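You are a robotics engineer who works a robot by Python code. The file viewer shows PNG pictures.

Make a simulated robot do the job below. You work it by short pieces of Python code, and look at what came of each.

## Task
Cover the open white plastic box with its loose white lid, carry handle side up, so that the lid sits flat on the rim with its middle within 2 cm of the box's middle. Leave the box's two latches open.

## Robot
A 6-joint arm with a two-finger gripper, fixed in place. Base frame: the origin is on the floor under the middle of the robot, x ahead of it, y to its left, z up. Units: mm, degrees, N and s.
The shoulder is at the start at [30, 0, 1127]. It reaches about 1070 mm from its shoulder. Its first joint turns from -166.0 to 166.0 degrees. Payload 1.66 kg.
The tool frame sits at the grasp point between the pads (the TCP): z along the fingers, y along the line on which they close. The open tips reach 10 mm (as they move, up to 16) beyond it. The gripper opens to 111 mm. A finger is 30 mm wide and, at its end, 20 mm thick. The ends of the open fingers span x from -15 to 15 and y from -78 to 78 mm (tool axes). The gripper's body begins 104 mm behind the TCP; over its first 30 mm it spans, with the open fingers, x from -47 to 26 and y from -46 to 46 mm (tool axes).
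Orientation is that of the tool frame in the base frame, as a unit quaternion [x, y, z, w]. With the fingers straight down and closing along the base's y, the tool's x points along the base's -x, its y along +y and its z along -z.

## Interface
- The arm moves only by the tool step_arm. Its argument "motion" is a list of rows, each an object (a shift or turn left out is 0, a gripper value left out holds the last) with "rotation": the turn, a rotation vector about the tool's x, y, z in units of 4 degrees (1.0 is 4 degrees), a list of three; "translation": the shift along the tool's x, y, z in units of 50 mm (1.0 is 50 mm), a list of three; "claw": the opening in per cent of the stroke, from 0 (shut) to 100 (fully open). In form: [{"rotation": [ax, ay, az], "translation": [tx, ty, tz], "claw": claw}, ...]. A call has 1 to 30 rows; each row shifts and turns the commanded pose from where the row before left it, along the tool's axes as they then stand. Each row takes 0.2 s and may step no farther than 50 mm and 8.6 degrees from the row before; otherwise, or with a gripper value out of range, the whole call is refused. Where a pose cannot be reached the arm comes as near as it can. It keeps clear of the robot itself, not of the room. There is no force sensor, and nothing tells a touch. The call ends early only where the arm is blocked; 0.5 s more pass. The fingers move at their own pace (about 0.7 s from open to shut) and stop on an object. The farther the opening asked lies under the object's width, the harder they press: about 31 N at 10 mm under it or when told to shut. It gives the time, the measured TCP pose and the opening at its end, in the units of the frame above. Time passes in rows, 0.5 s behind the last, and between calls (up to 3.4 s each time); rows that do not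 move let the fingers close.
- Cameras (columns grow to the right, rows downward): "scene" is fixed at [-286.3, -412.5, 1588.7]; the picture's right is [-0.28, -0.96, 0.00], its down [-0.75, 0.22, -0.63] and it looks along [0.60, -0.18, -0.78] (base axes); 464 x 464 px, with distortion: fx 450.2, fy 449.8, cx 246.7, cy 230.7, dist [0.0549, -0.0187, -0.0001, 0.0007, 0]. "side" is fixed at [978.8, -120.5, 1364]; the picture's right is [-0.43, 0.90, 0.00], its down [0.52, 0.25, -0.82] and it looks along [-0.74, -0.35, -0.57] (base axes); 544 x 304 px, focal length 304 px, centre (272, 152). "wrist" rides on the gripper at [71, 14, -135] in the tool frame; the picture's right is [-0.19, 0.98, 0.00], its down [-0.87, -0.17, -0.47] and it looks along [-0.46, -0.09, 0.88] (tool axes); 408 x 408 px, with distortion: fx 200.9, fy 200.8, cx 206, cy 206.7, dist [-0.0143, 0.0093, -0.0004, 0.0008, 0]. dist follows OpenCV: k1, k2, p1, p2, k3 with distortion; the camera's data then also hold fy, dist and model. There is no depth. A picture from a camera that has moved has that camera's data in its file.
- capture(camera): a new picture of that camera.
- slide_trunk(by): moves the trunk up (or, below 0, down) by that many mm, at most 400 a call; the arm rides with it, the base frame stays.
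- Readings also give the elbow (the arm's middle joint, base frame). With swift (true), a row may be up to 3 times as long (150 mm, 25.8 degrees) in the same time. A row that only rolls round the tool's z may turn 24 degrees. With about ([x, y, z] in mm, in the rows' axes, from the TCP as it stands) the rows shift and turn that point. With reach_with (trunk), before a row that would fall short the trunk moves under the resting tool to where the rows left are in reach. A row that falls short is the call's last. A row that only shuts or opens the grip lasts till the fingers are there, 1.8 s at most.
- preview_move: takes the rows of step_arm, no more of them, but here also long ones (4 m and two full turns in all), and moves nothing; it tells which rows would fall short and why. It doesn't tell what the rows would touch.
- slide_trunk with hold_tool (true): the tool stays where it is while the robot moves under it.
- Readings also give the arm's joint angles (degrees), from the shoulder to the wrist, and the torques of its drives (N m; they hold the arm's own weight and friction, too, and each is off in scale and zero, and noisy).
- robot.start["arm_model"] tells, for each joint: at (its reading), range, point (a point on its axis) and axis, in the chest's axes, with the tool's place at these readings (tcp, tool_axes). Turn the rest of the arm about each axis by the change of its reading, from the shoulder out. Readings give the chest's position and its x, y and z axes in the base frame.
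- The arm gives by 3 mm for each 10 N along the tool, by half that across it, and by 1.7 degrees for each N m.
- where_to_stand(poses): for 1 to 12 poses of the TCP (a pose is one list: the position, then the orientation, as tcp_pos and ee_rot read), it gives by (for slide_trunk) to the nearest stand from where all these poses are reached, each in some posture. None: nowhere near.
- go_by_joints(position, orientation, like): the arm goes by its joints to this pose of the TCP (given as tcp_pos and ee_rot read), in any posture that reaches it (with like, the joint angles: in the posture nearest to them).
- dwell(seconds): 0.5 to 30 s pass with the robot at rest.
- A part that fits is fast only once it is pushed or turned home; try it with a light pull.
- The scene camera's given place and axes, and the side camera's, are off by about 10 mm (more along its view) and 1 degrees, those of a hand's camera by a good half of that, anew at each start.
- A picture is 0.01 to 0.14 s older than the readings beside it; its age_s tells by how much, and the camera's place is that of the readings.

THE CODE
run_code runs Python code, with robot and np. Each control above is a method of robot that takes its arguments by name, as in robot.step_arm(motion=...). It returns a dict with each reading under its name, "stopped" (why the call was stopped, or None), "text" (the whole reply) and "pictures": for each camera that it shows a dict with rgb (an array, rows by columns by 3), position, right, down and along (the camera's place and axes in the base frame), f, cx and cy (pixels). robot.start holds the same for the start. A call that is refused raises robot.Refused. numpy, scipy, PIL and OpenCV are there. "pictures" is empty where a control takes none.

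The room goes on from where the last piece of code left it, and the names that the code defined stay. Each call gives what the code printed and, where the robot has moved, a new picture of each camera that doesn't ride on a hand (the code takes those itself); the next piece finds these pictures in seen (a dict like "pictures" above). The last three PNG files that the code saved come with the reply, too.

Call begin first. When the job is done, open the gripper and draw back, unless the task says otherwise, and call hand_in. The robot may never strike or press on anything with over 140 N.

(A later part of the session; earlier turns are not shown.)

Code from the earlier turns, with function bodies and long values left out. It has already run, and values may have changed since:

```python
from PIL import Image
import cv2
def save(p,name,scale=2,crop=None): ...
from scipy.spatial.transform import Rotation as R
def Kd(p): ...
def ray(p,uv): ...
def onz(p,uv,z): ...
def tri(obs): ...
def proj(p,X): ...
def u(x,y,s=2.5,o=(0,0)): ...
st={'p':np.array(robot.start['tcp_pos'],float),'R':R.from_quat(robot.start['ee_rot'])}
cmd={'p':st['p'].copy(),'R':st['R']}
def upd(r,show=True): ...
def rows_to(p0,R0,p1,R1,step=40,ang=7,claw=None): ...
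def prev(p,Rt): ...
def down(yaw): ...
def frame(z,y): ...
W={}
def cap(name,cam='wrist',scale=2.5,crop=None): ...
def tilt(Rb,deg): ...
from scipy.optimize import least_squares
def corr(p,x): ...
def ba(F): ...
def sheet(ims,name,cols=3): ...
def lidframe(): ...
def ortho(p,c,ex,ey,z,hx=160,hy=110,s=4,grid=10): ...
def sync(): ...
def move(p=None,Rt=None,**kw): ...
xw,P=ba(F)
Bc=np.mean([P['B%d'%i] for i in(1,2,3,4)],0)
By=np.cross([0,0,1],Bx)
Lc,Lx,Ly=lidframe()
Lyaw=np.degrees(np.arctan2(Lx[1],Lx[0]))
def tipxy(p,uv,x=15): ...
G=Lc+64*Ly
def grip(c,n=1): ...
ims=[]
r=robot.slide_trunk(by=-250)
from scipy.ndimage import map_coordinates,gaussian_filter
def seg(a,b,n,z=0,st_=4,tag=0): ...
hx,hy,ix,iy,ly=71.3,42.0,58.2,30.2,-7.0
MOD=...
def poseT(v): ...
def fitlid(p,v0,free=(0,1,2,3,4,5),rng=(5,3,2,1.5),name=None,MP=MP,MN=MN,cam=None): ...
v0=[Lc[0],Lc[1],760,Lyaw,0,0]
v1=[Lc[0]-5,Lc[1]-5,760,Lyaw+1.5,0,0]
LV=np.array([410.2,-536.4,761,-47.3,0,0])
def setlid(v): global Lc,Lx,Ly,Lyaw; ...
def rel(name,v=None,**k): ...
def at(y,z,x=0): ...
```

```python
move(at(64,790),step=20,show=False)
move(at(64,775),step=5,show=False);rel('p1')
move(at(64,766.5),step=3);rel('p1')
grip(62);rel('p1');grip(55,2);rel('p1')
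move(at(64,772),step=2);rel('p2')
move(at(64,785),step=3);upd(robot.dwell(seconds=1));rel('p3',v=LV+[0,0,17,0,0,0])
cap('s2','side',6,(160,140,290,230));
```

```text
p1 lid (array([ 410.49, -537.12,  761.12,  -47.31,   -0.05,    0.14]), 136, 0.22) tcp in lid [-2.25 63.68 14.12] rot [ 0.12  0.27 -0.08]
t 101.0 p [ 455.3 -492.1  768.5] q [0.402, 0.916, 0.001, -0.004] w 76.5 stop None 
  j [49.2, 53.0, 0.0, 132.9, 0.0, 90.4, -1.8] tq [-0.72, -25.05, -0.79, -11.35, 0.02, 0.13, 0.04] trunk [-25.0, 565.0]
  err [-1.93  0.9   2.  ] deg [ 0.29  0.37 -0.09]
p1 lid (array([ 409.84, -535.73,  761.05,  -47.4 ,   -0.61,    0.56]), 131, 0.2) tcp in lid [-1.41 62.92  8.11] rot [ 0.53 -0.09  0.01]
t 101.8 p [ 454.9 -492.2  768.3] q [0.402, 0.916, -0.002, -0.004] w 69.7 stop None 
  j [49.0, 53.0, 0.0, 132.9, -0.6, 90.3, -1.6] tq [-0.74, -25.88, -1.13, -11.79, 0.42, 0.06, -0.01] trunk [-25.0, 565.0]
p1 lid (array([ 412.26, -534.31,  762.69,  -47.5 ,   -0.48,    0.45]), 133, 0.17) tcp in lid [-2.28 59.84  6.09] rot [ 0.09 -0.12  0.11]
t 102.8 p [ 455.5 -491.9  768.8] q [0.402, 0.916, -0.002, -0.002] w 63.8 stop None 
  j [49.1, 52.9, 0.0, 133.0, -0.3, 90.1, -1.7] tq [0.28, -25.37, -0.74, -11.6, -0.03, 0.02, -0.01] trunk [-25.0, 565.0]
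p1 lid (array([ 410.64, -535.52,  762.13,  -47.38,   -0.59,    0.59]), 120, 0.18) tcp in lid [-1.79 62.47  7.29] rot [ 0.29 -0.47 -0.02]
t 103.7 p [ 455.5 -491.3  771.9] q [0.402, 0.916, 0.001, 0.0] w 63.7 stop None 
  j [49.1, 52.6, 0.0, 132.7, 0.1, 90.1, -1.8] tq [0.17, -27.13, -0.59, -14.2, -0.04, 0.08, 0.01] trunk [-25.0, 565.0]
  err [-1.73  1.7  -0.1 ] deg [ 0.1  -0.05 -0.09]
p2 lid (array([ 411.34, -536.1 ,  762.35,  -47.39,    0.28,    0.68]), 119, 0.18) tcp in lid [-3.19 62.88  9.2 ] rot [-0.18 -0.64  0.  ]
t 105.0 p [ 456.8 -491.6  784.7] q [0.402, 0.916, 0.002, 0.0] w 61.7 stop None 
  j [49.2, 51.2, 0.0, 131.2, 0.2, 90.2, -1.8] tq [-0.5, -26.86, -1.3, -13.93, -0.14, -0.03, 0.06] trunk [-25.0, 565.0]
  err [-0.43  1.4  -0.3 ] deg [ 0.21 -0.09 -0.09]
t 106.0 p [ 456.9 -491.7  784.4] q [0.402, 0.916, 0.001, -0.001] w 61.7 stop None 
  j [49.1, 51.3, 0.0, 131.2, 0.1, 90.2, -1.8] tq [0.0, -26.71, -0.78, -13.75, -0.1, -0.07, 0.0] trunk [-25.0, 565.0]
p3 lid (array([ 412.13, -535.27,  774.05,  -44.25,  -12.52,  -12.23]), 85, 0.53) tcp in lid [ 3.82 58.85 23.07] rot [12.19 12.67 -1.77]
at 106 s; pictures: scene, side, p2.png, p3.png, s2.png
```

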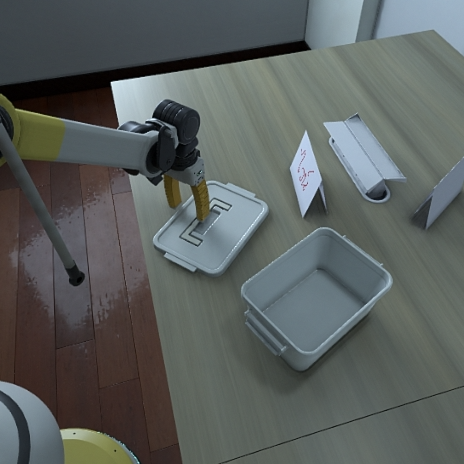

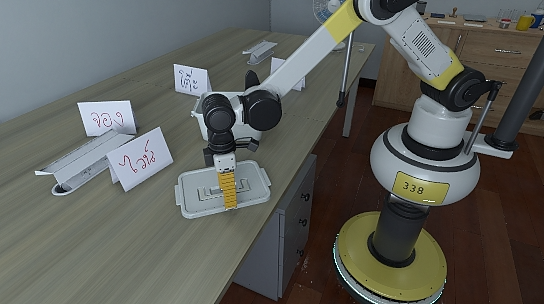

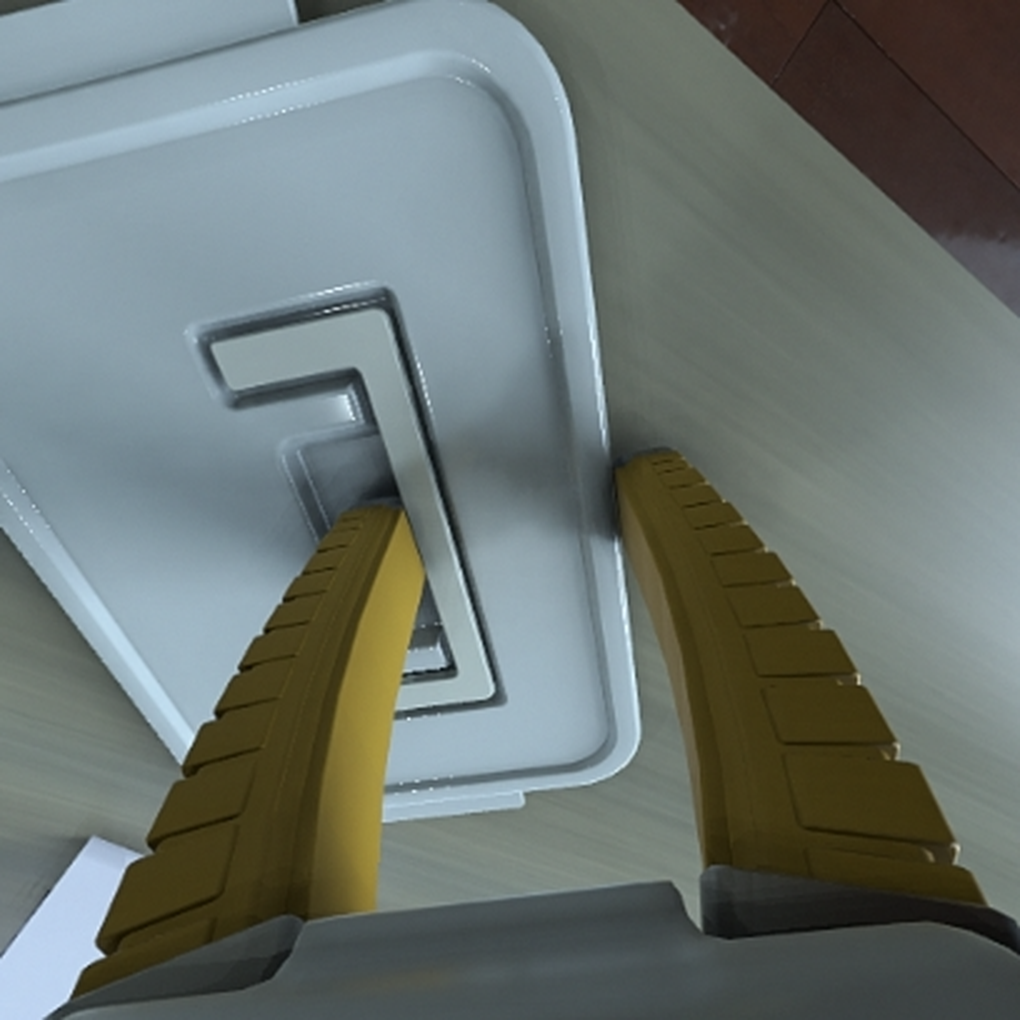

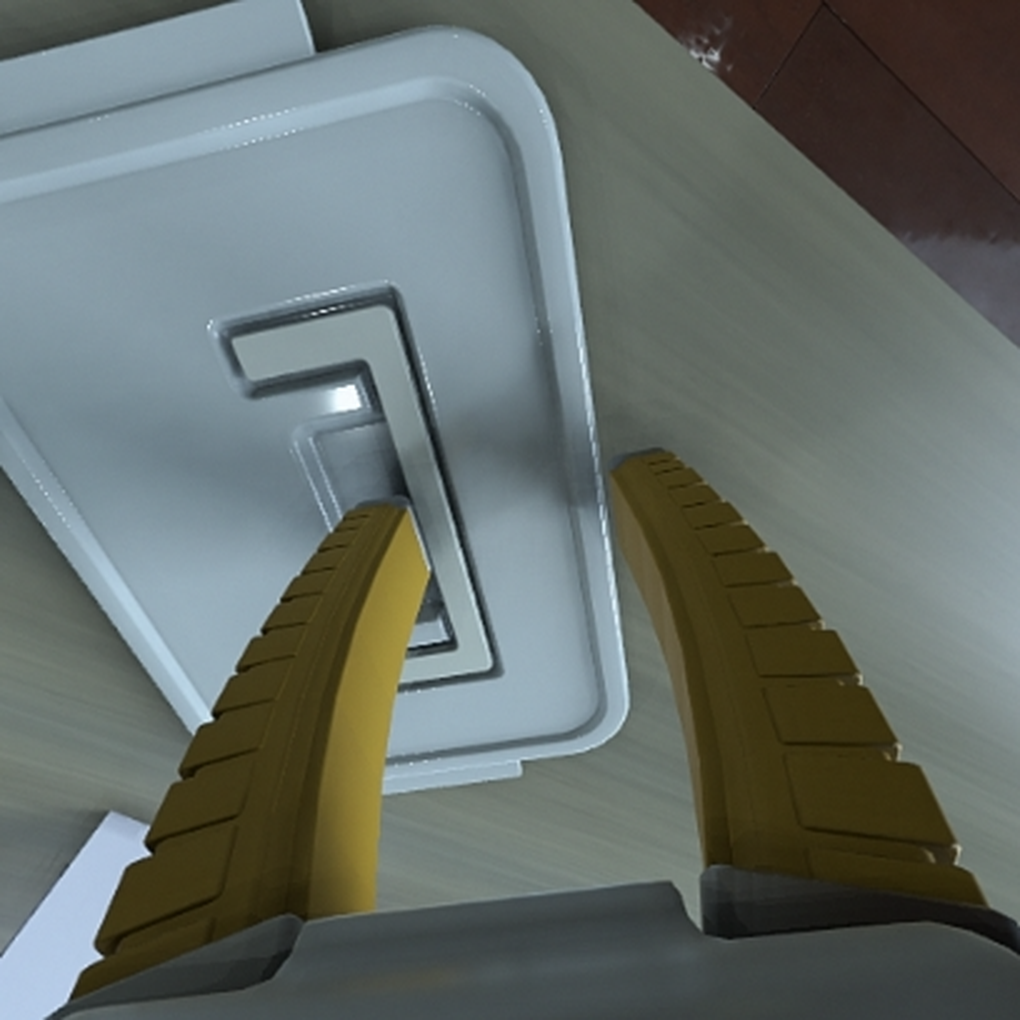

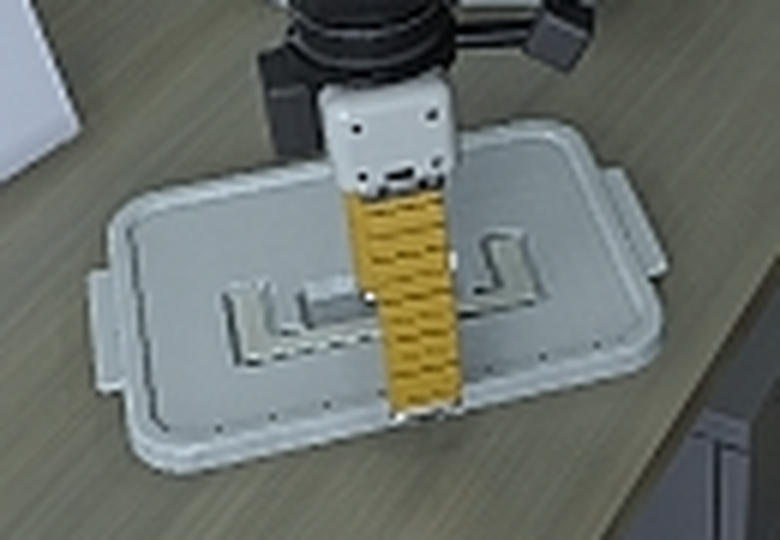

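```python
move(at(64,810),claw=68.5,show=False)
LV=rel('p1');LV[2]=761;LV[4:]=0;setlid(LV)
Rg=tilt(down(Lyaw),-40)
prev(at(64,820,2),Rg)
move(at(64,820,2),Rg)
move(at(64.5,795,2),Rg,step=10)
cap('p2');cap('s2','side',5,(160,110,340,230));
```

```text
p1 lid (array([ 410.34, -537.64,  759.43,  -46.93,   -0.15,    0.14]), 160, 0.15) tcp in lid [-2.58 64.52 51.23] rot [ 0.21  0.01 -0.46]
every row is in reach
t 108.5 p [ 457.4 -493.8  820.9] q [0.375, 0.862, -0.132, 0.314] w 76.9 stop None 
  j [50.0, 38.8, 0.0, 152.8, 3.0, 50.2, -4.1] tq [-0.72, -21.36, -0.61, -10.41, -0.03, -0.8, 0.1] trunk [-25.0, 565.0]
  err [-1.06  1.6   0.9 ] deg [ 0.43 -0.22  0.07]
t 109.5 p [ 457.4 -493.4  794.9] q [0.374, 0.863, -0.134, 0.313] w 76.9 stop None 
  j [49.9, 42.7, 0.0, 156.1, 2.8, 50.3, -4.0] tq [-0.36, -22.47, -0.61, -10.27, -0.14, -0.79, 0.04] trunk [-25.0, 565.0]
  err [-1.43  1.66 -0.1 ] deg [0.26 0.02 0.13]
at 109 s; pictures: scene, side, p1.png, p2.png, s2.png
```

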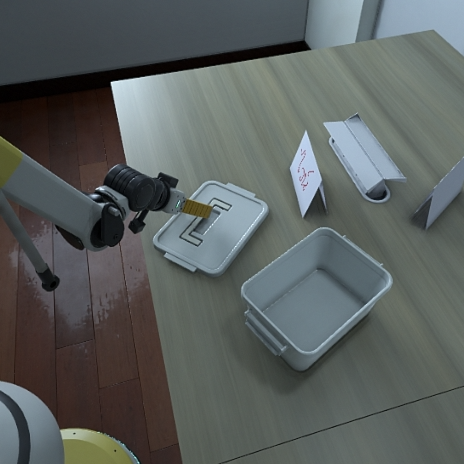

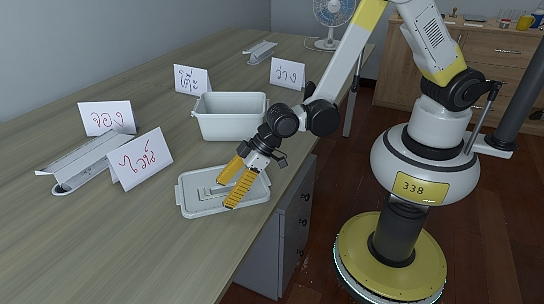

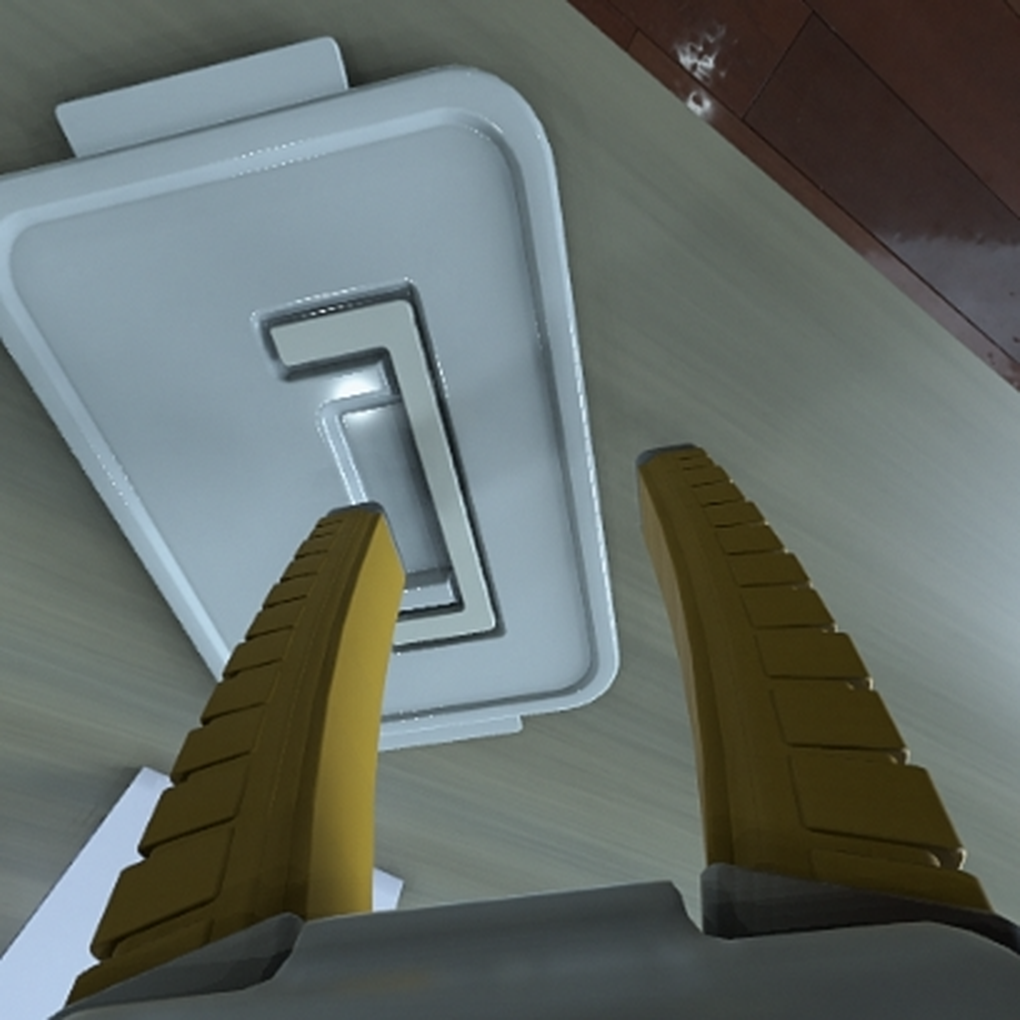

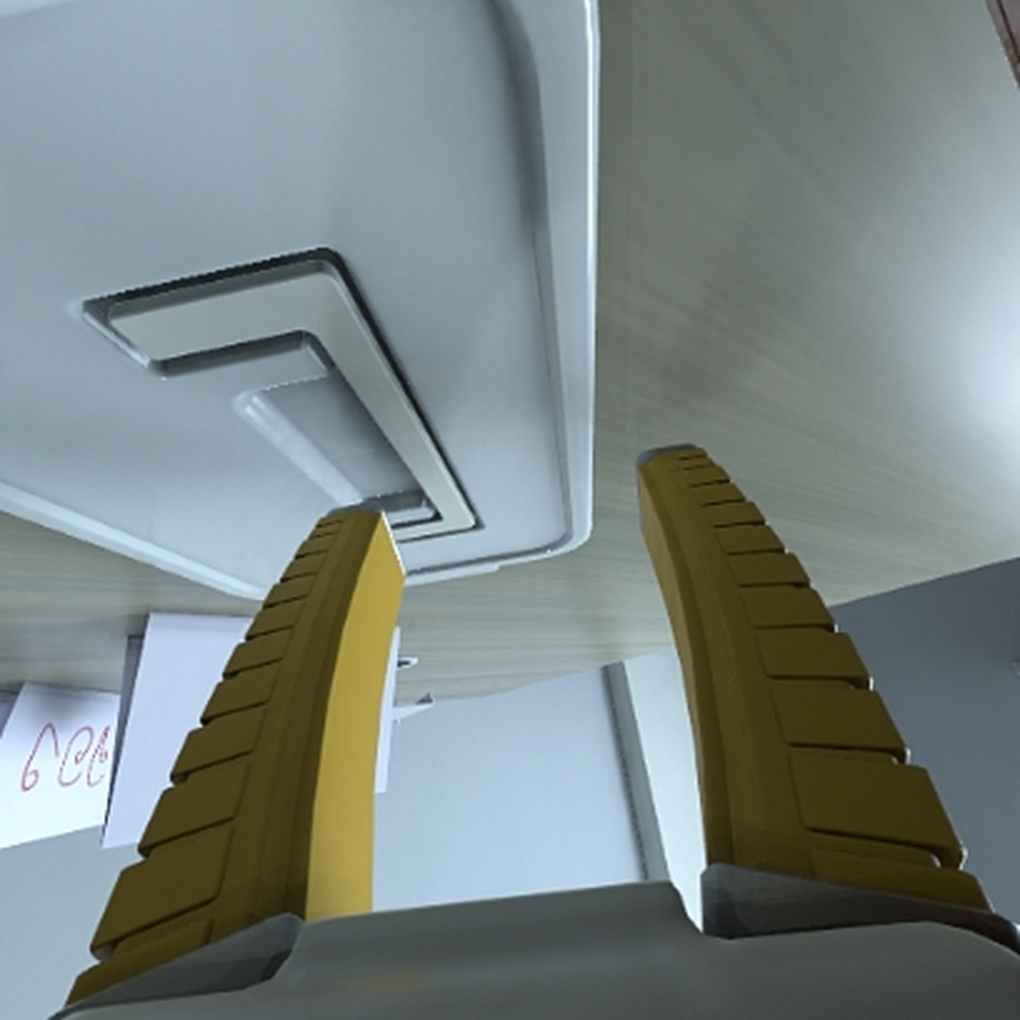

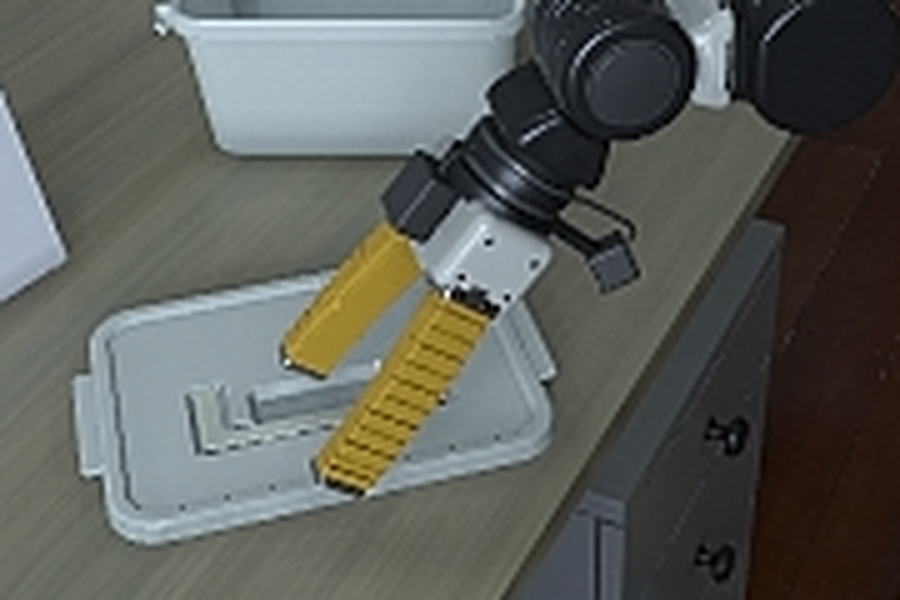

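```python
LV[:4]=[410.3,-537.2,761,-47.1];setlid(LV)
for z in(782,778,775,773,771.5,770):
    move(at(64.5,z,3),step=4,show=False);print(z,st['p'],st['tq']);rel('p1')
    if st['p'][2]-z>2 and st['tq'][3]>-9: break
```

```text
782 [ 458.7 -492.7  781.4] [0.61, -21.57, -1.01, -9.24, -0.01, -0.86, -0.04]
p1 lid (array([ 407.46, -531.13,  763.85,  -48.  ,   -1.54,    1.44]), 120, 0.41) tcp in lid [ 5.28 63.29 19.4 ] rot [  2.09 -41.11   0.55]
778 [ 459.2 -494.8  778.3] [-0.32, -22.14, -0.88, -9.31, -0.01, -0.8, 0.03]
p1 lid (array([ 408.03, -531.4 ,  764.13,  -47.91,   -1.57,    1.37]), 119, 0.41) tcp in lid [ 6.79 62.09 16.04] rot [  2.09 -41.04   0.46]
775 [ 458.9 -493.5  774.9] [-0.7, -21.82, -0.78, -9.28, -0.17, -0.75, 0.02]
p1 lid (array([ 407.37, -531.54,  764.2 ,  -47.96,   -1.43,    1.33]), 118, 0.4) tcp in lid [ 6.   63.45 12.43] rot [  1.98 -41.     0.55]
773 [ 457.3 -493.3  772.9] [-0.69, -21.61, -0.9, -8.96, -0.13, -0.91, 0.11]
p1 lid (array([ 407.96, -530.22,  764.19,  -47.92,   -1.19,    1.33]), 120, 0.38) tcp in lid [ 5.46 61.17 10.1 ] rot [  1.73 -40.99   0.6 ]
771.5 [ 457.4 -493.8  770.8] [-0.36, -22.18, -0.97, -9.26, -0.11, -0.92, -0.02]
p1 lid (array([ 407.66, -531.45,  763.35,  -48.01,   -1.4 ,    1.27]), 121, 0.42) tcp in lid [ 5.13 61.96  9.08] rot [  1.96 -40.93   0.61]
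770 [ 457.3 -493.8  770.3] [-0.05, -21.36, -0.65, -7.71, -0.03, -0.12, 0.16]
p1 lid (array([ 408.12, -530.38,  763.7 ,  -47.91,   -1.21,    1.25]), 119, 0.39) tcp in lid [ 5.68 60.86  8.01] rot [  1.68 -41.07   0.69]
at 113 s; pictures: scene, side, p1.png
```

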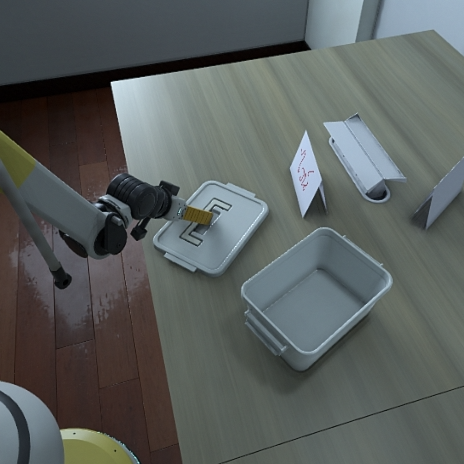

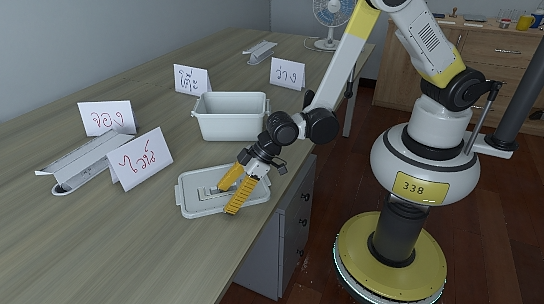

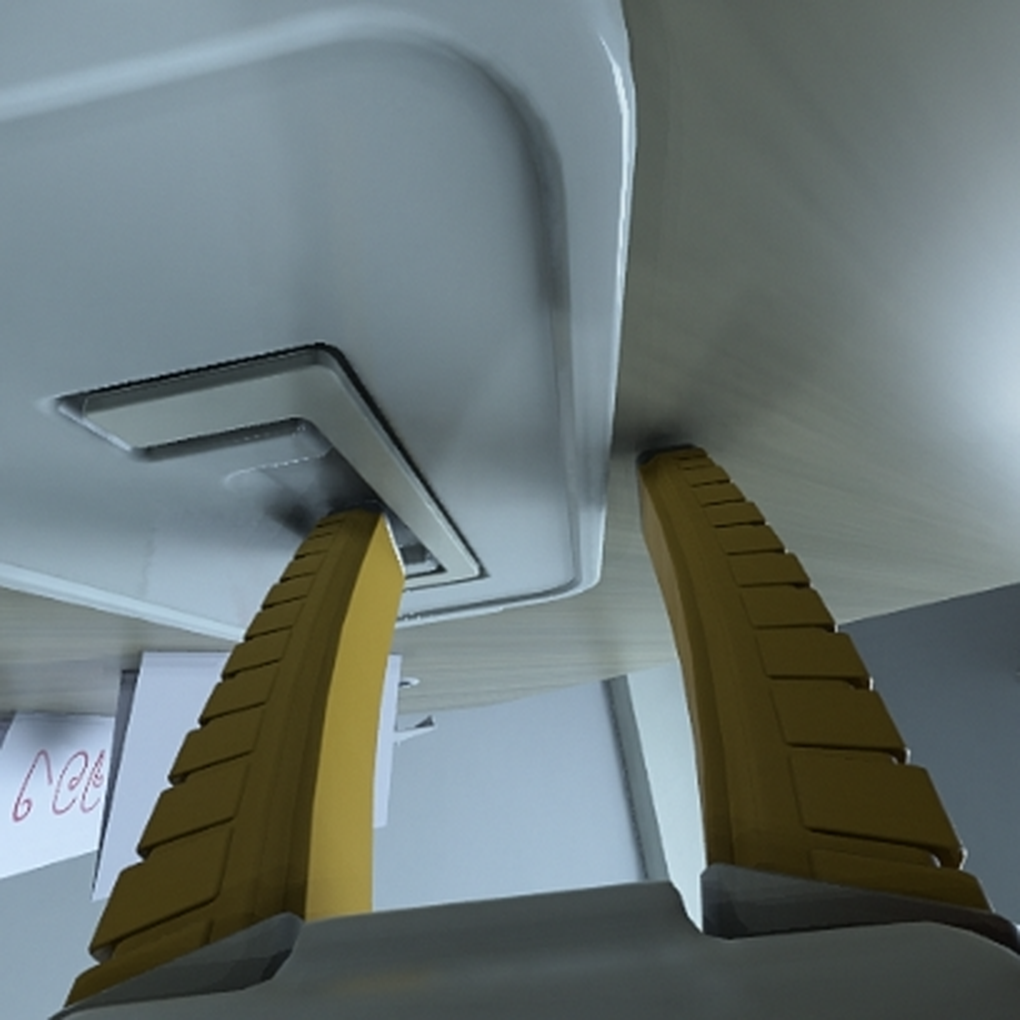

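```python
move(at(64,769.5,3),step=4,show=False)
grip(62);rel('p1');grip(55,2);rel('p1');grip(51,2);v=rel('p1')
move(at(64,775,3),step=2);v=rel('p2',v=v+[0,0,4,0,0,0])
move(at(64,783,3),step=2);upd(robot.dwell(seconds=1));rel('p3',v=v+[0,0,7,0,0,0])
cap('s2','side',6,(160,140,290,230));
```

```text
t 114.3 p [ 456.  -494.2  770. ] q [0.371, 0.864, -0.138, 0.312] w 69.6 stop None 
  j [49.7, 46.4, 0.0, 159.3, 2.1, 50.2, -3.9] tq [-0.87, -21.18, -0.59, -8.8, 0.11, -0.34, 0.13] trunk [-25.0, 565.0]
p1 lid (array([ 410.3 , -529.39,  762.67,  -47.51,   -1.14,    1.27]), 117, 0.4) tcp in lid [ 4.75 57.31  8.58] rot [  1.01 -41.16   0.59]
t 115.3 p [ 457.5 -493.2  770.5] q [0.371, 0.864, -0.137, 0.31] w 64.4 stop None 
  j [49.8, 46.3, 0.0, 159.1, 2.3, 50.5, -4.1] tq [0.43, -20.97, -1.04, -8.2, 0.06, -0.32, 0.18] trunk [-25.0, 565.0]
p1 lid (array([ 408.47, -528.94,  764.35,  -47.96,   -1.36,    1.19]), 108, 0.45) tcp in lid [ 6.16 60.18  7.71] rot [  1.38 -40.85   0.94]
t 116.3 p [ 457.4 -492.9  770.7] q [0.372, 0.863, -0.137, 0.312] w 63.1 stop None 
  j [49.7, 46.3, 0.0, 159.2, 2.2, 50.3, -3.9] tq [-0.85, -20.45, -0.97, -8.44, 0.07, -0.12, 0.05] trunk [-25.0, 565.0]
p1 lid (array([ 409.  , -529.52,  763.32,  -47.89,   -1.2 ,    1.22]), 104, 0.4) tcp in lid [ 5.14 60.29  8.76] rot [  1.3  -41.09   0.77]
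t 117.2 p [ 458.5 -494.4  775.3] q [0.371, 0.864, -0.135, 0.311] w 61.8 stop None 
  j [49.9, 45.8, 0.0, 158.6, 2.6, 50.4, -4.3] tq [-0.02, -22.75, -0.63, -9.27, -0.13, -0.95, 0.05] trunk [-25.0, 565.0]
  err [-0.72  1.43  0.3 ] deg [0.15 0.34 0.4 ]
p2 lid (array([ 410.07, -531.71,  766.01,  -47.46,   -0.46,    1.24]), 106, 0.42) tcp in lid [ 5.06 60.83  9.9 ] rot [  0.62 -40.9    0.78]
t 118.2 p [ 459.7 -494.7  781.8] q [0.371, 0.864, -0.138, 0.31] w 60.4 stop None 
  j [49.8, 44.6, 0.0, 157.6, 2.3, 50.3, -4.2] tq [0.0, -22.11, -0.4, -9.88, 0.03, -0.77, 0.12] trunk [-25.0, 565.0]
  err [ 0.48  1.13 -1.2 ] deg [-0.1   0.57  0.28]
t 119.2 p [ 459.7 -494.8  781.7] q [0.371, 0.864, -0.138, 0.31] w 59.6 stop None 
  j [49.8, 44.6, 0.0, 157.7, 2.2, 50.3, -4.2] tq [0.19, -22.55, -0.95, -9.81, 0.04, -0.79, 0.08] trunk [-25.0, 565.0]
p3 lid (array([ 410.85, -534.35,  770.49,  -47.88,   -2.73,    2.21]), 74, 0.39) tcp in lid [ 2.98 62.15 14.31] rot [  2.54 -41.93   0.35]
at 119 s; pictures: scene, side, p2.png, p3.png, s2.png
```

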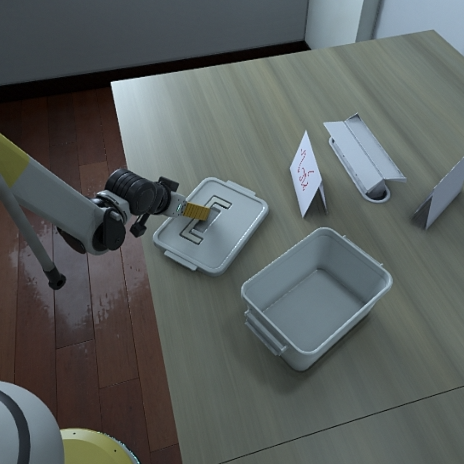

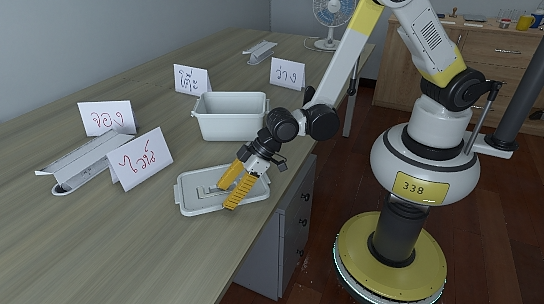

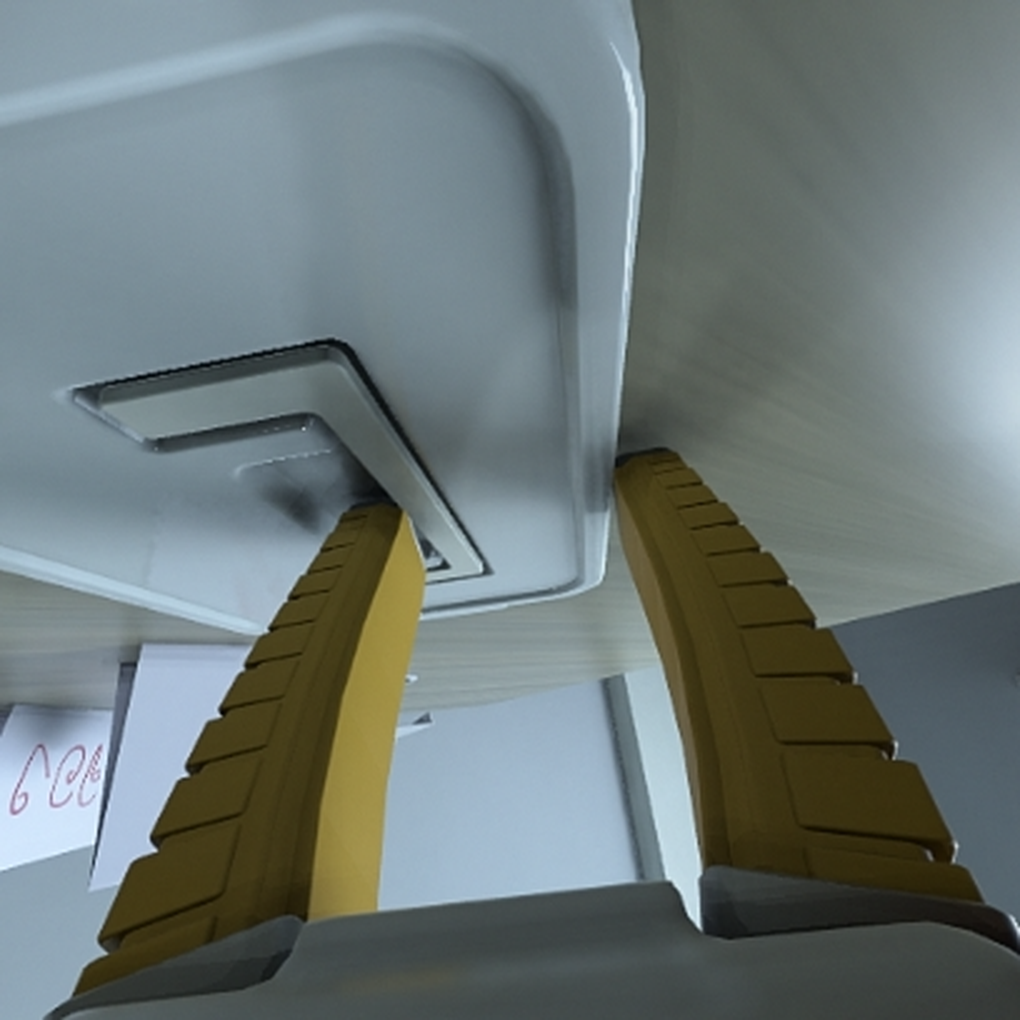

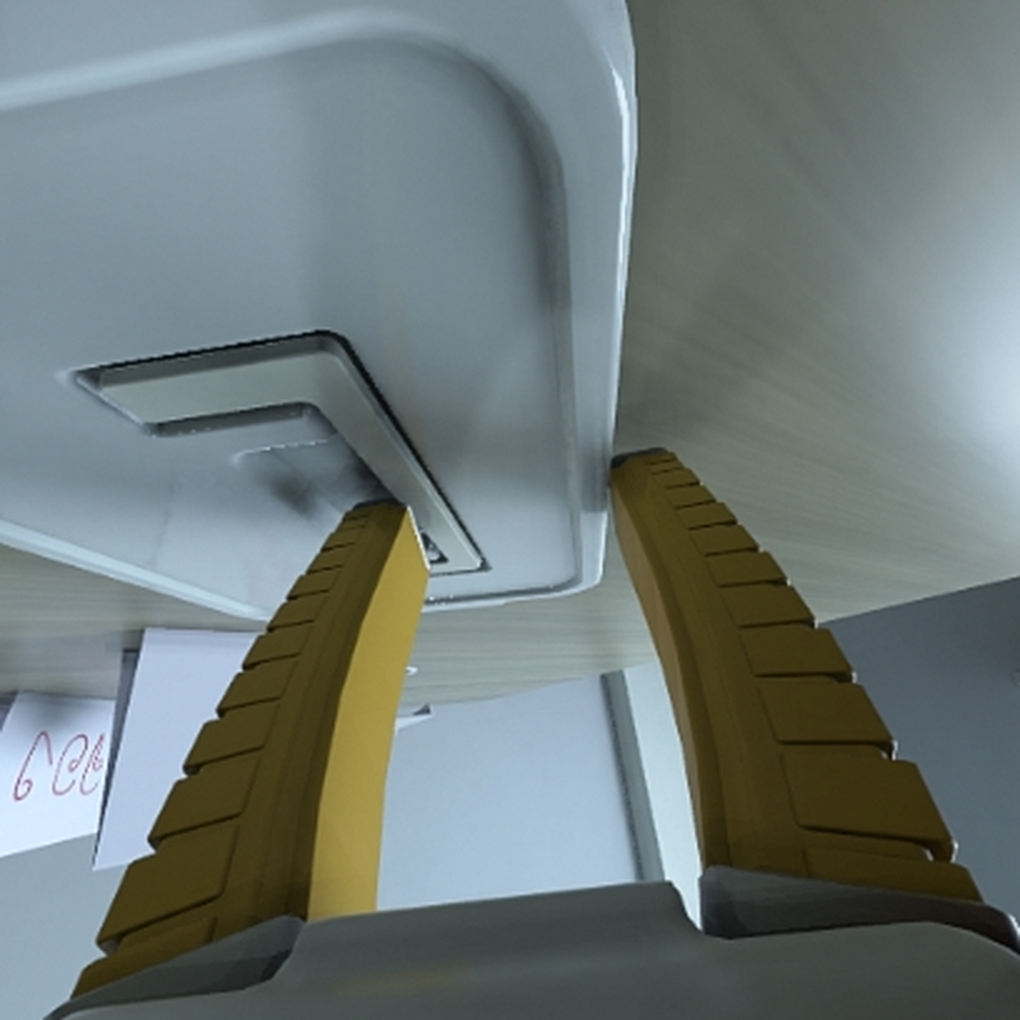

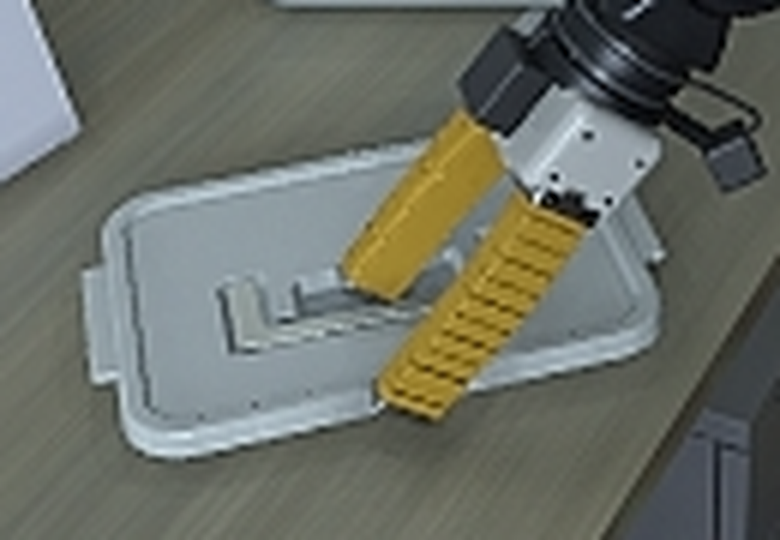

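```python
move(at(64,771.5,3),step=3);grip(68.5,2)
move(at(64,830,3),step=15,show=False)
move(at(64,830),down(Lyaw),show=False)
LV=rel('p1',v=LV);
for n,uvs in [('a5',[(530,5),(400,265),(300,480)]),('a4',[(372,5),(250,280),(110,575)]),('a1',[(480,3),(800,285),(1015,478)]),('b1',[(310,3),(600,245),(1015,568)]),('a3',[(500,893),(700,683),(900,465)])]:
    print(n,[onz(corr(W[n],xw),u(*uv),751)[:2] for uv in uvs])
move([600,-300,900],down(-30));cap('e1')
move([600,-260,850],tilt(down(-90),-20));cap('e2')
```

```text
t 120.9 p [ 456.7 -492.4  776.2] q [0.372, 0.864, -0.141, 0.31] w 57.5 stop None 
  j [49.5, 45.8, 0.0, 158.7, 1.5, 50.1, -3.5] tq [-1.26, -19.33, -0.4, -7.41, 0.3, 1.03, 0.4] trunk [-25.0, 565.0]
  err [-2.52  3.43  4.7 ] deg [-0.36  0.68  0.07]
t 121.9 p [ 456.6 -492.   775.8] q [0.371, 0.863, -0.142, 0.311] w 77.4 stop None 
  j [49.5, 45.8, 0.0, 158.9, 1.5, 50.1, -3.5] tq [0.2, -18.3, -1.13, -7.44, 0.21, 0.94, 0.36] trunk [-25.0, 565.0]
p1 lid (array([ 409.65, -538.77,  759.55,  -46.65,   -0.07,    0.22]), 91, 0.3) tcp in lid [-3.38 65.62 71.42] rot [-0.06  0.1  -0.28]
a5 [array([ 693.43, -363.24]), array([ 617.14, -363.31]), array([ 508.6, -366.2])]
a4 [array([ 616.02, -363.4 ]), array([ 496.  , -365.18]), array([ 312.72, -363.45])]
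a1 [array([ 374.5, -366.1]), array([ 564.63, -363.57]), array([ 755.33, -362.57])]
b1 [array([ 256.17, -365.42]), array([ 410.39, -366.96]), array([ 761.57, -360.04])]
a3 [array([ 758.97, -361.31]), array([ 548.75, -361.59]), array([ 393.98, -364.3 ])]
t 126.8 p [ 600.  -297.   901.9] q [0.257, 0.966, 0.0, -0.002] w 76.6 stop None 
  j [27.4, 39.6, 0.0, 118.3, -0.1, 90.2, 2.4] tq [-0.13, -25.03, -0.68, -15.53, -0.04, -0.02, 0.01] trunk [-25.0, 565.0]
  err [0.  3.  1.9] deg [0.06 0.22 0.2 ]
t 129.0 p [ 599.8 -258.3  851.2] q [0.697, 0.696, -0.12, 0.122] w 76.6 stop None 
  j [17.1, 39.3, 0.0, 131.9, -18.8, 84.2, 74.0] tq [-0.01, -23.71, -0.61, -14.03, -0.33, -0.1, 0.02] trunk [-25.0, 565.0]
  err [-0.2  1.7  1.2] deg [ 0.29 -0.17 -0.05]
at 129 s; pictures: scene, side, p1.png, e1.png, e2.png
```

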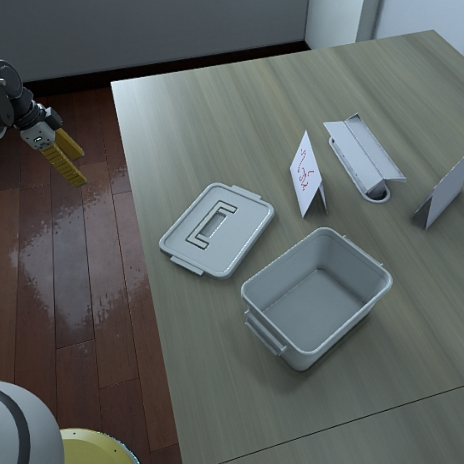

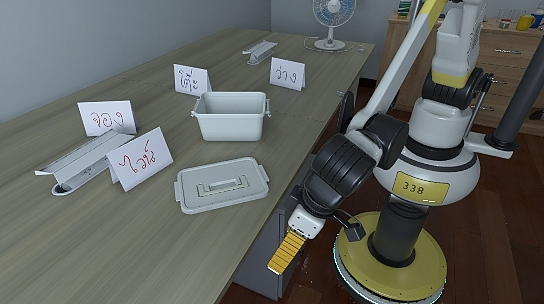

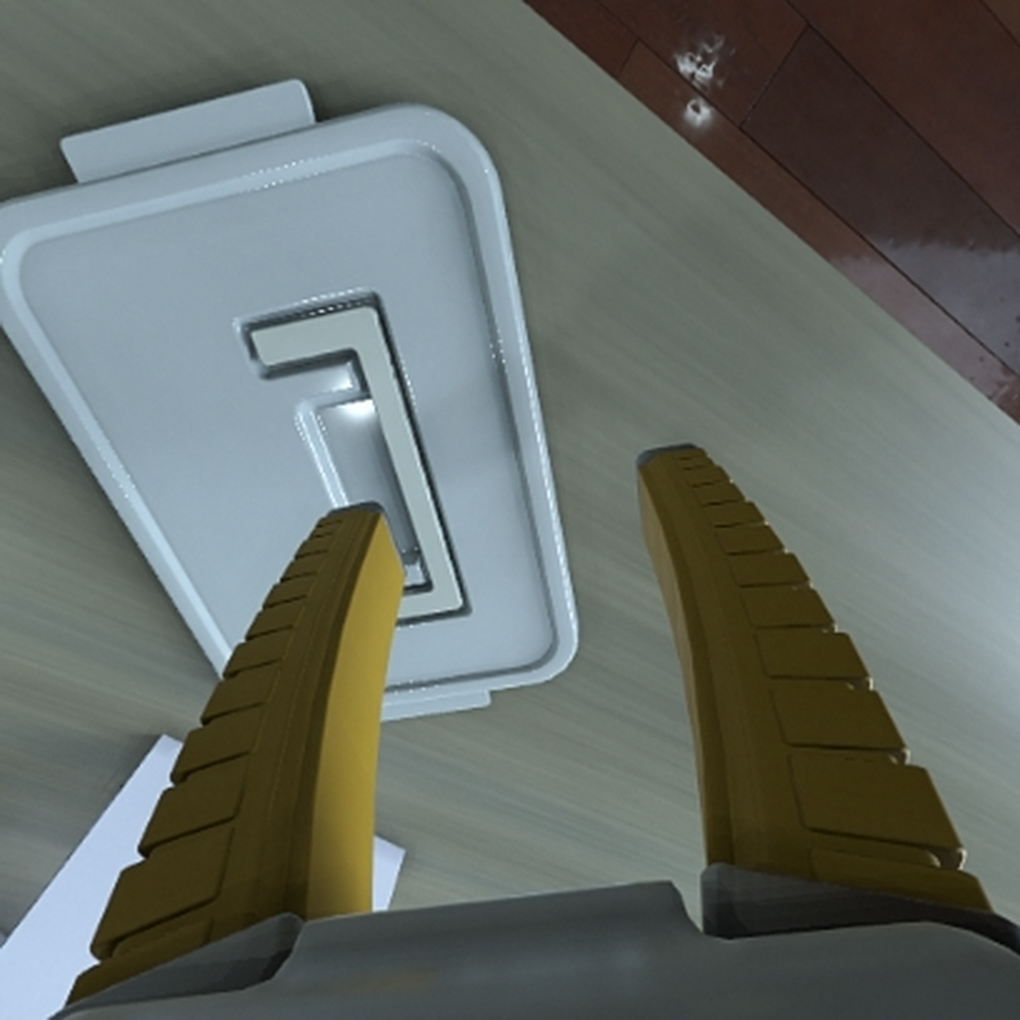

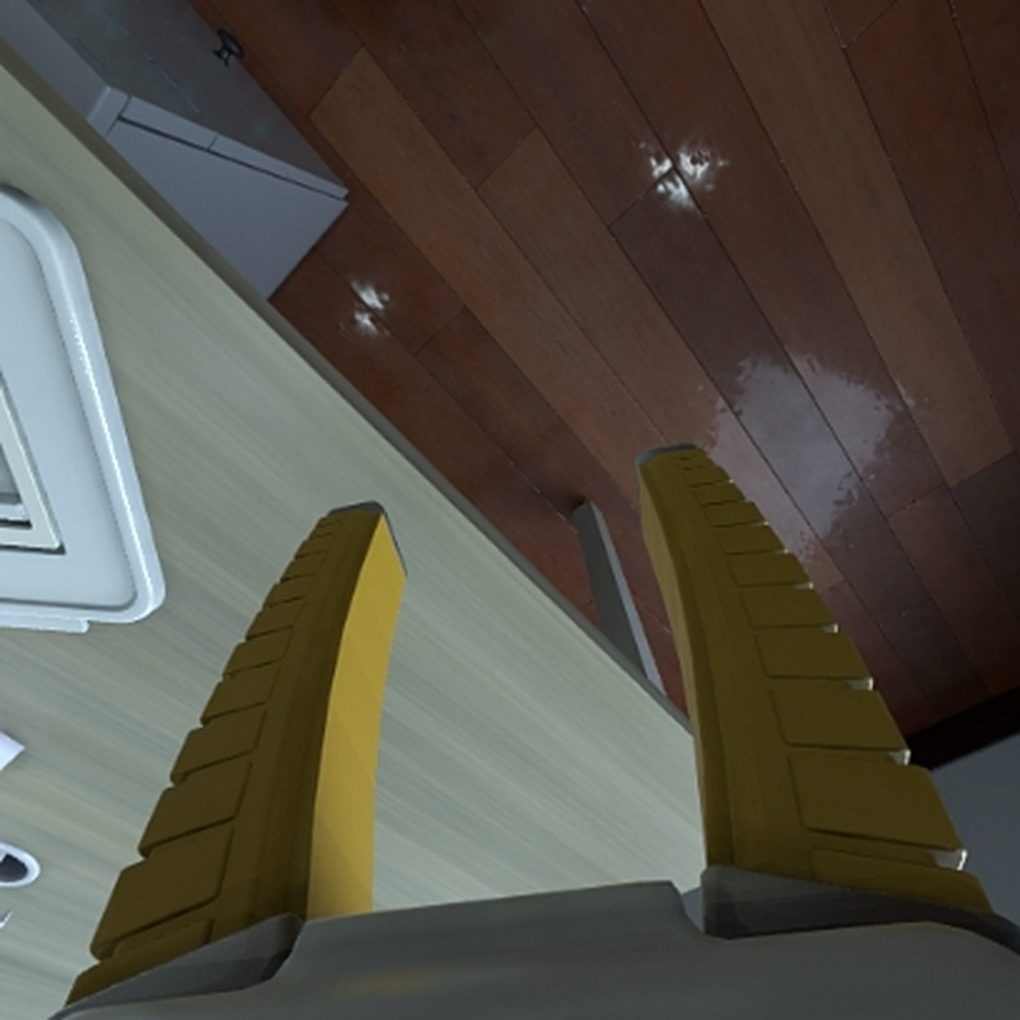

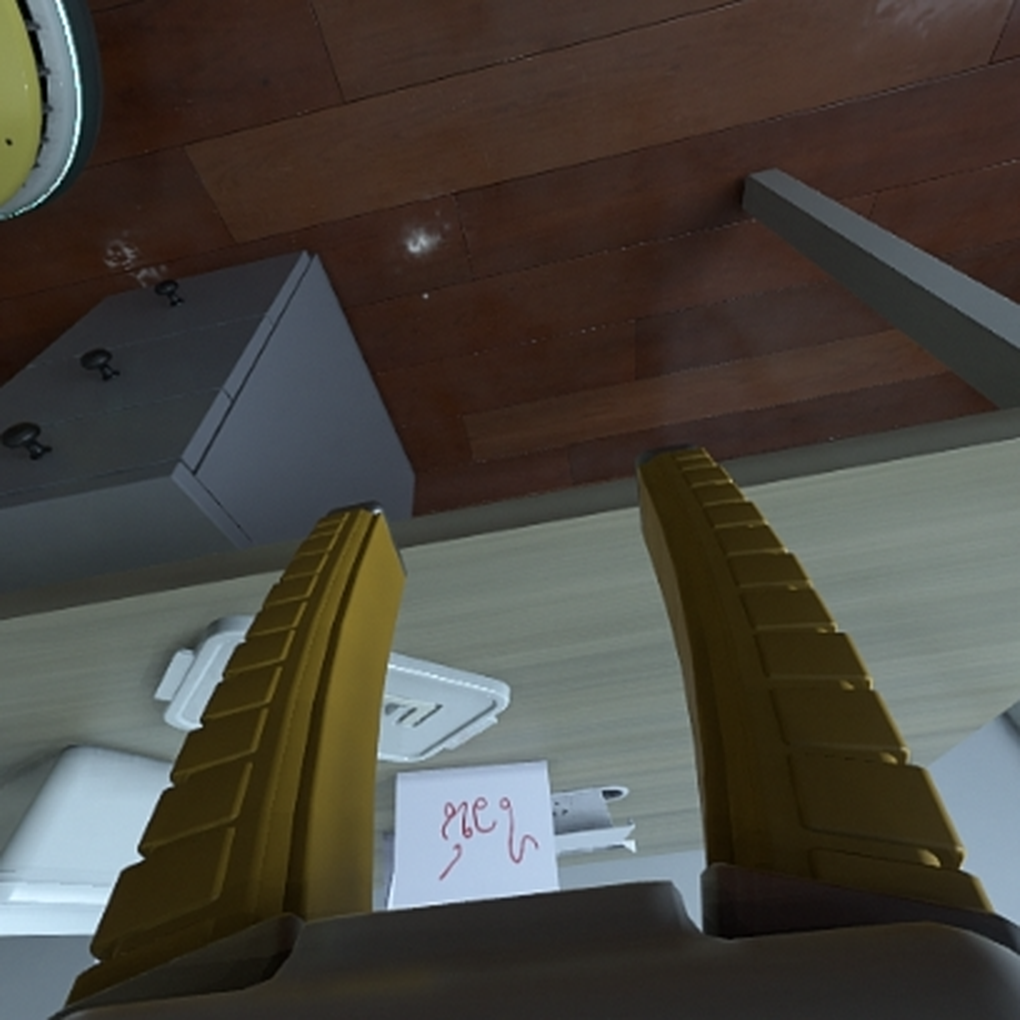

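```python
print('cabinet corner',tri([(corr(W['e1'],xw),u(110,86)),(corr(W['e2'],xw),u(180,462))]))
def init(p,h1,h2,z=760.5):
    q=corr(p,xw);a=onz(q,u(*h1),z);b=onz(q,u(*h2),z);ex=(b-a)/np.linalg.norm(b-a);ey=np.cross([0,0,1],ex);c=(a+b)/2-41.5*ey
    return np.r_[c,np.degrees(np.arctan2(ex[1],ex[0])),0,0]
LV=fitlid(W['p1'],init(W['p1'],(373,309),(463,608)))
print(LV);LV=LV[0];LV[2]=761;LV[4:]=0;setlid(LV)
def side(head,pitch=0):
    h=np.radians(head);pt=np.radians(pitch)
    return frame([np.cos(h)*np.cos(pt),np.sin(h)*np.cos(pt),np.sin(pt)],[0,0,-1])
for x in(560,600,650):
  for hd in(-90,-100):
    poses=[[x,-338,759]+list(side(hd).as_quat()),[x,-270,759]+list(side(hd).as_quat()),[x,-338,930]+list(side(hd).as_quat()),list(Bc[:2]+115*By[:2])+[880]+list(side(-155).as_quat()),list(Bc[:2]+115*By[:2])+[930]+list(side(-155,8).as_quat())]
    print(x,hd,robot.where_to_stand(poses=poses)['text'],robot.where_to_stand(poses=poses[:2])['text'],robot.where_to_stand(poses=poses[3:])['text'])
```

```text
cabinet corner (array([ 262.38, -402.09,  555.53]), [2.5, 2.5])
(array([ 399.01, -548.92,  759.77,  -46.4 ,   -0.4 ,    0.23]), 145, 0.21)
560 -90 by: None by: None by: 0.0
560 -100 by: 0.0 by: 0.0 by: 0.0
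600 -90 by: 0.0 by: 0.0 by: 0.0
600 -100 by: 0.0 by: 0.0 by: 0.0
650 -90 by: 0.0 by: 0.0 by: 0.0
650 -100 by: None by: None by: 0.0
at 129 s; pictures: scene, side
```

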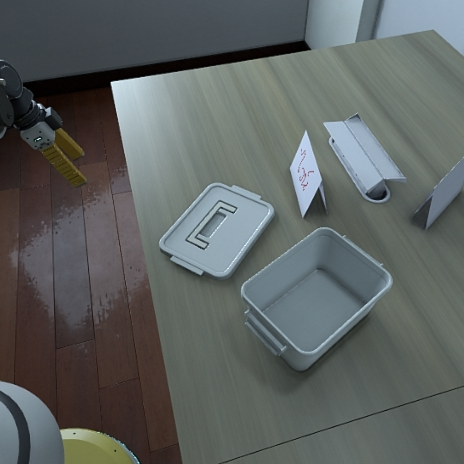

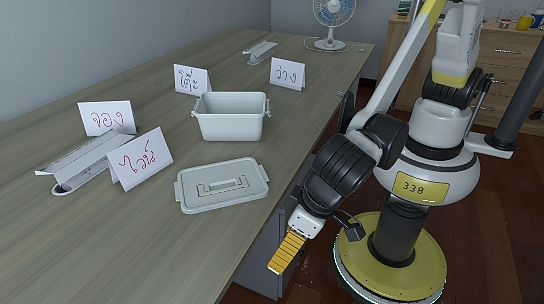

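```python
move([560,-330,880],down(-46),show=False)
move(at(64.5,800),down(Lyaw),show=False)
LV=rel('p1');LV[2]=761;LV[4:]=0;setlid(LV)
move(at(64.5,778),down(Lyaw),step=10,show=False)
move(at(64.5,767.5),step=3);grip(62);grip(56,2);rel('p1')
def drag(c1,yaw1,z,n,yoff=64):
    c0=Lc.copy();y0=Lyaw;rows=[];p0,R0=cmd['p'],cmd['R']
    for t in np.linspace(0,1,n+1)[1:]:
        c=c0[:2]+(np.array(c1)-c0[:2])*t;yw=y0+(yaw1-y0)*t;a=np.radians(yw)
        p1=np.r_[c+yoff*np.array([-np.sin(a),np.cos(a)]),z];R1=down(yw);rows+=rows_to(p0,R0,p1,R1);p0,R0=p1,R1
    r=robot.step_arm(motion=rows);upd(r);cmd['p'],cmd['R']=p0,R0
    if np.linalg.norm(st['p']-p0)>8: print(r['text']);sync()
    return np.r_[c1,Lc[2],yaw1,0,0]
LV=drag([560,-500],-10,767.5,25);LV=rel('p2',v=LV);setlid(LV)
```

```text
p1 lid (array([ 398.01, -550.42,  762.11,  -46.36,   -0.3 ,    0.16]), 157, 0.17) tcp in lid [-2.65 67.43 39.14] rot [ 0.36 -0.01  0.21]
t 135.9 p [ 443.8 -504.7  769.3] q [0.392, 0.92, 0.001, -0.001] w 76.6 stop None 
  j [50.7, 53.1, 0.0, 132.7, 0.1, 90.2, -4.6] tq [-0.4, -26.63, -1.18, -13.36, -0.15, 0.14, 0.05] trunk [-25.0, 565.0]
  err [-0.89  1.2   1.8 ] deg [0.15 0.06 0.21]
t 136.6 p [ 443.5 -504.7  769.4] q [0.392, 0.92, -0.002, -0.003] w 69.3 stop None 
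  j [50.6, 53.1, 0.0, 132.8, -0.2, 90.2, -4.5] tq [-0.89, -25.66, -1.08, -12.52, 0.26, -0.02, 0.0] trunk [-25.0, 565.0]
t 137.4 p [ 443.3 -504.4  769.8] q [0.392, 0.92, 0.002, -0.003] w 65.0 stop None 
  j [50.7, 53.1, 0.0, 132.6, 0.0, 90.4, -4.6] tq [0.15, -25.98, -0.75, -12.47, 0.03, 0.0, 0.03] trunk [-25.0, 565.0]
p1 lid (array([ 399.74, -547.93,  761.85,  -46.18,   -0.48,    0.51]), 120, 0.17) tcp in lid [-1.32 61.49  8.46] rot [ 0.56 -0.1   0.02]
t 142.7 p [ 569.6 -434.4  768.3] q [0.09, 0.996, 0.001, -0.001] w 65.0 stop None 
  j [38.9, 58.0, 0.0, 126.9, 0.1, 90.1, -28.6] tq [-1.5, -27.79, -0.51, -12.94, 0.01, -0.02, -0.15] trunk [-25.0, 565.0]
p2 lid (array([ 558.83, -495.91,  760.44,  -11.98,   -0.46,    0.51]), 116, 0.21) tcp in lid [-2.3  62.34  8.34] rot [ 0.56 -0.39  1.65]
at 143 s; pictures: scene, side, p1.png, p2.png
```

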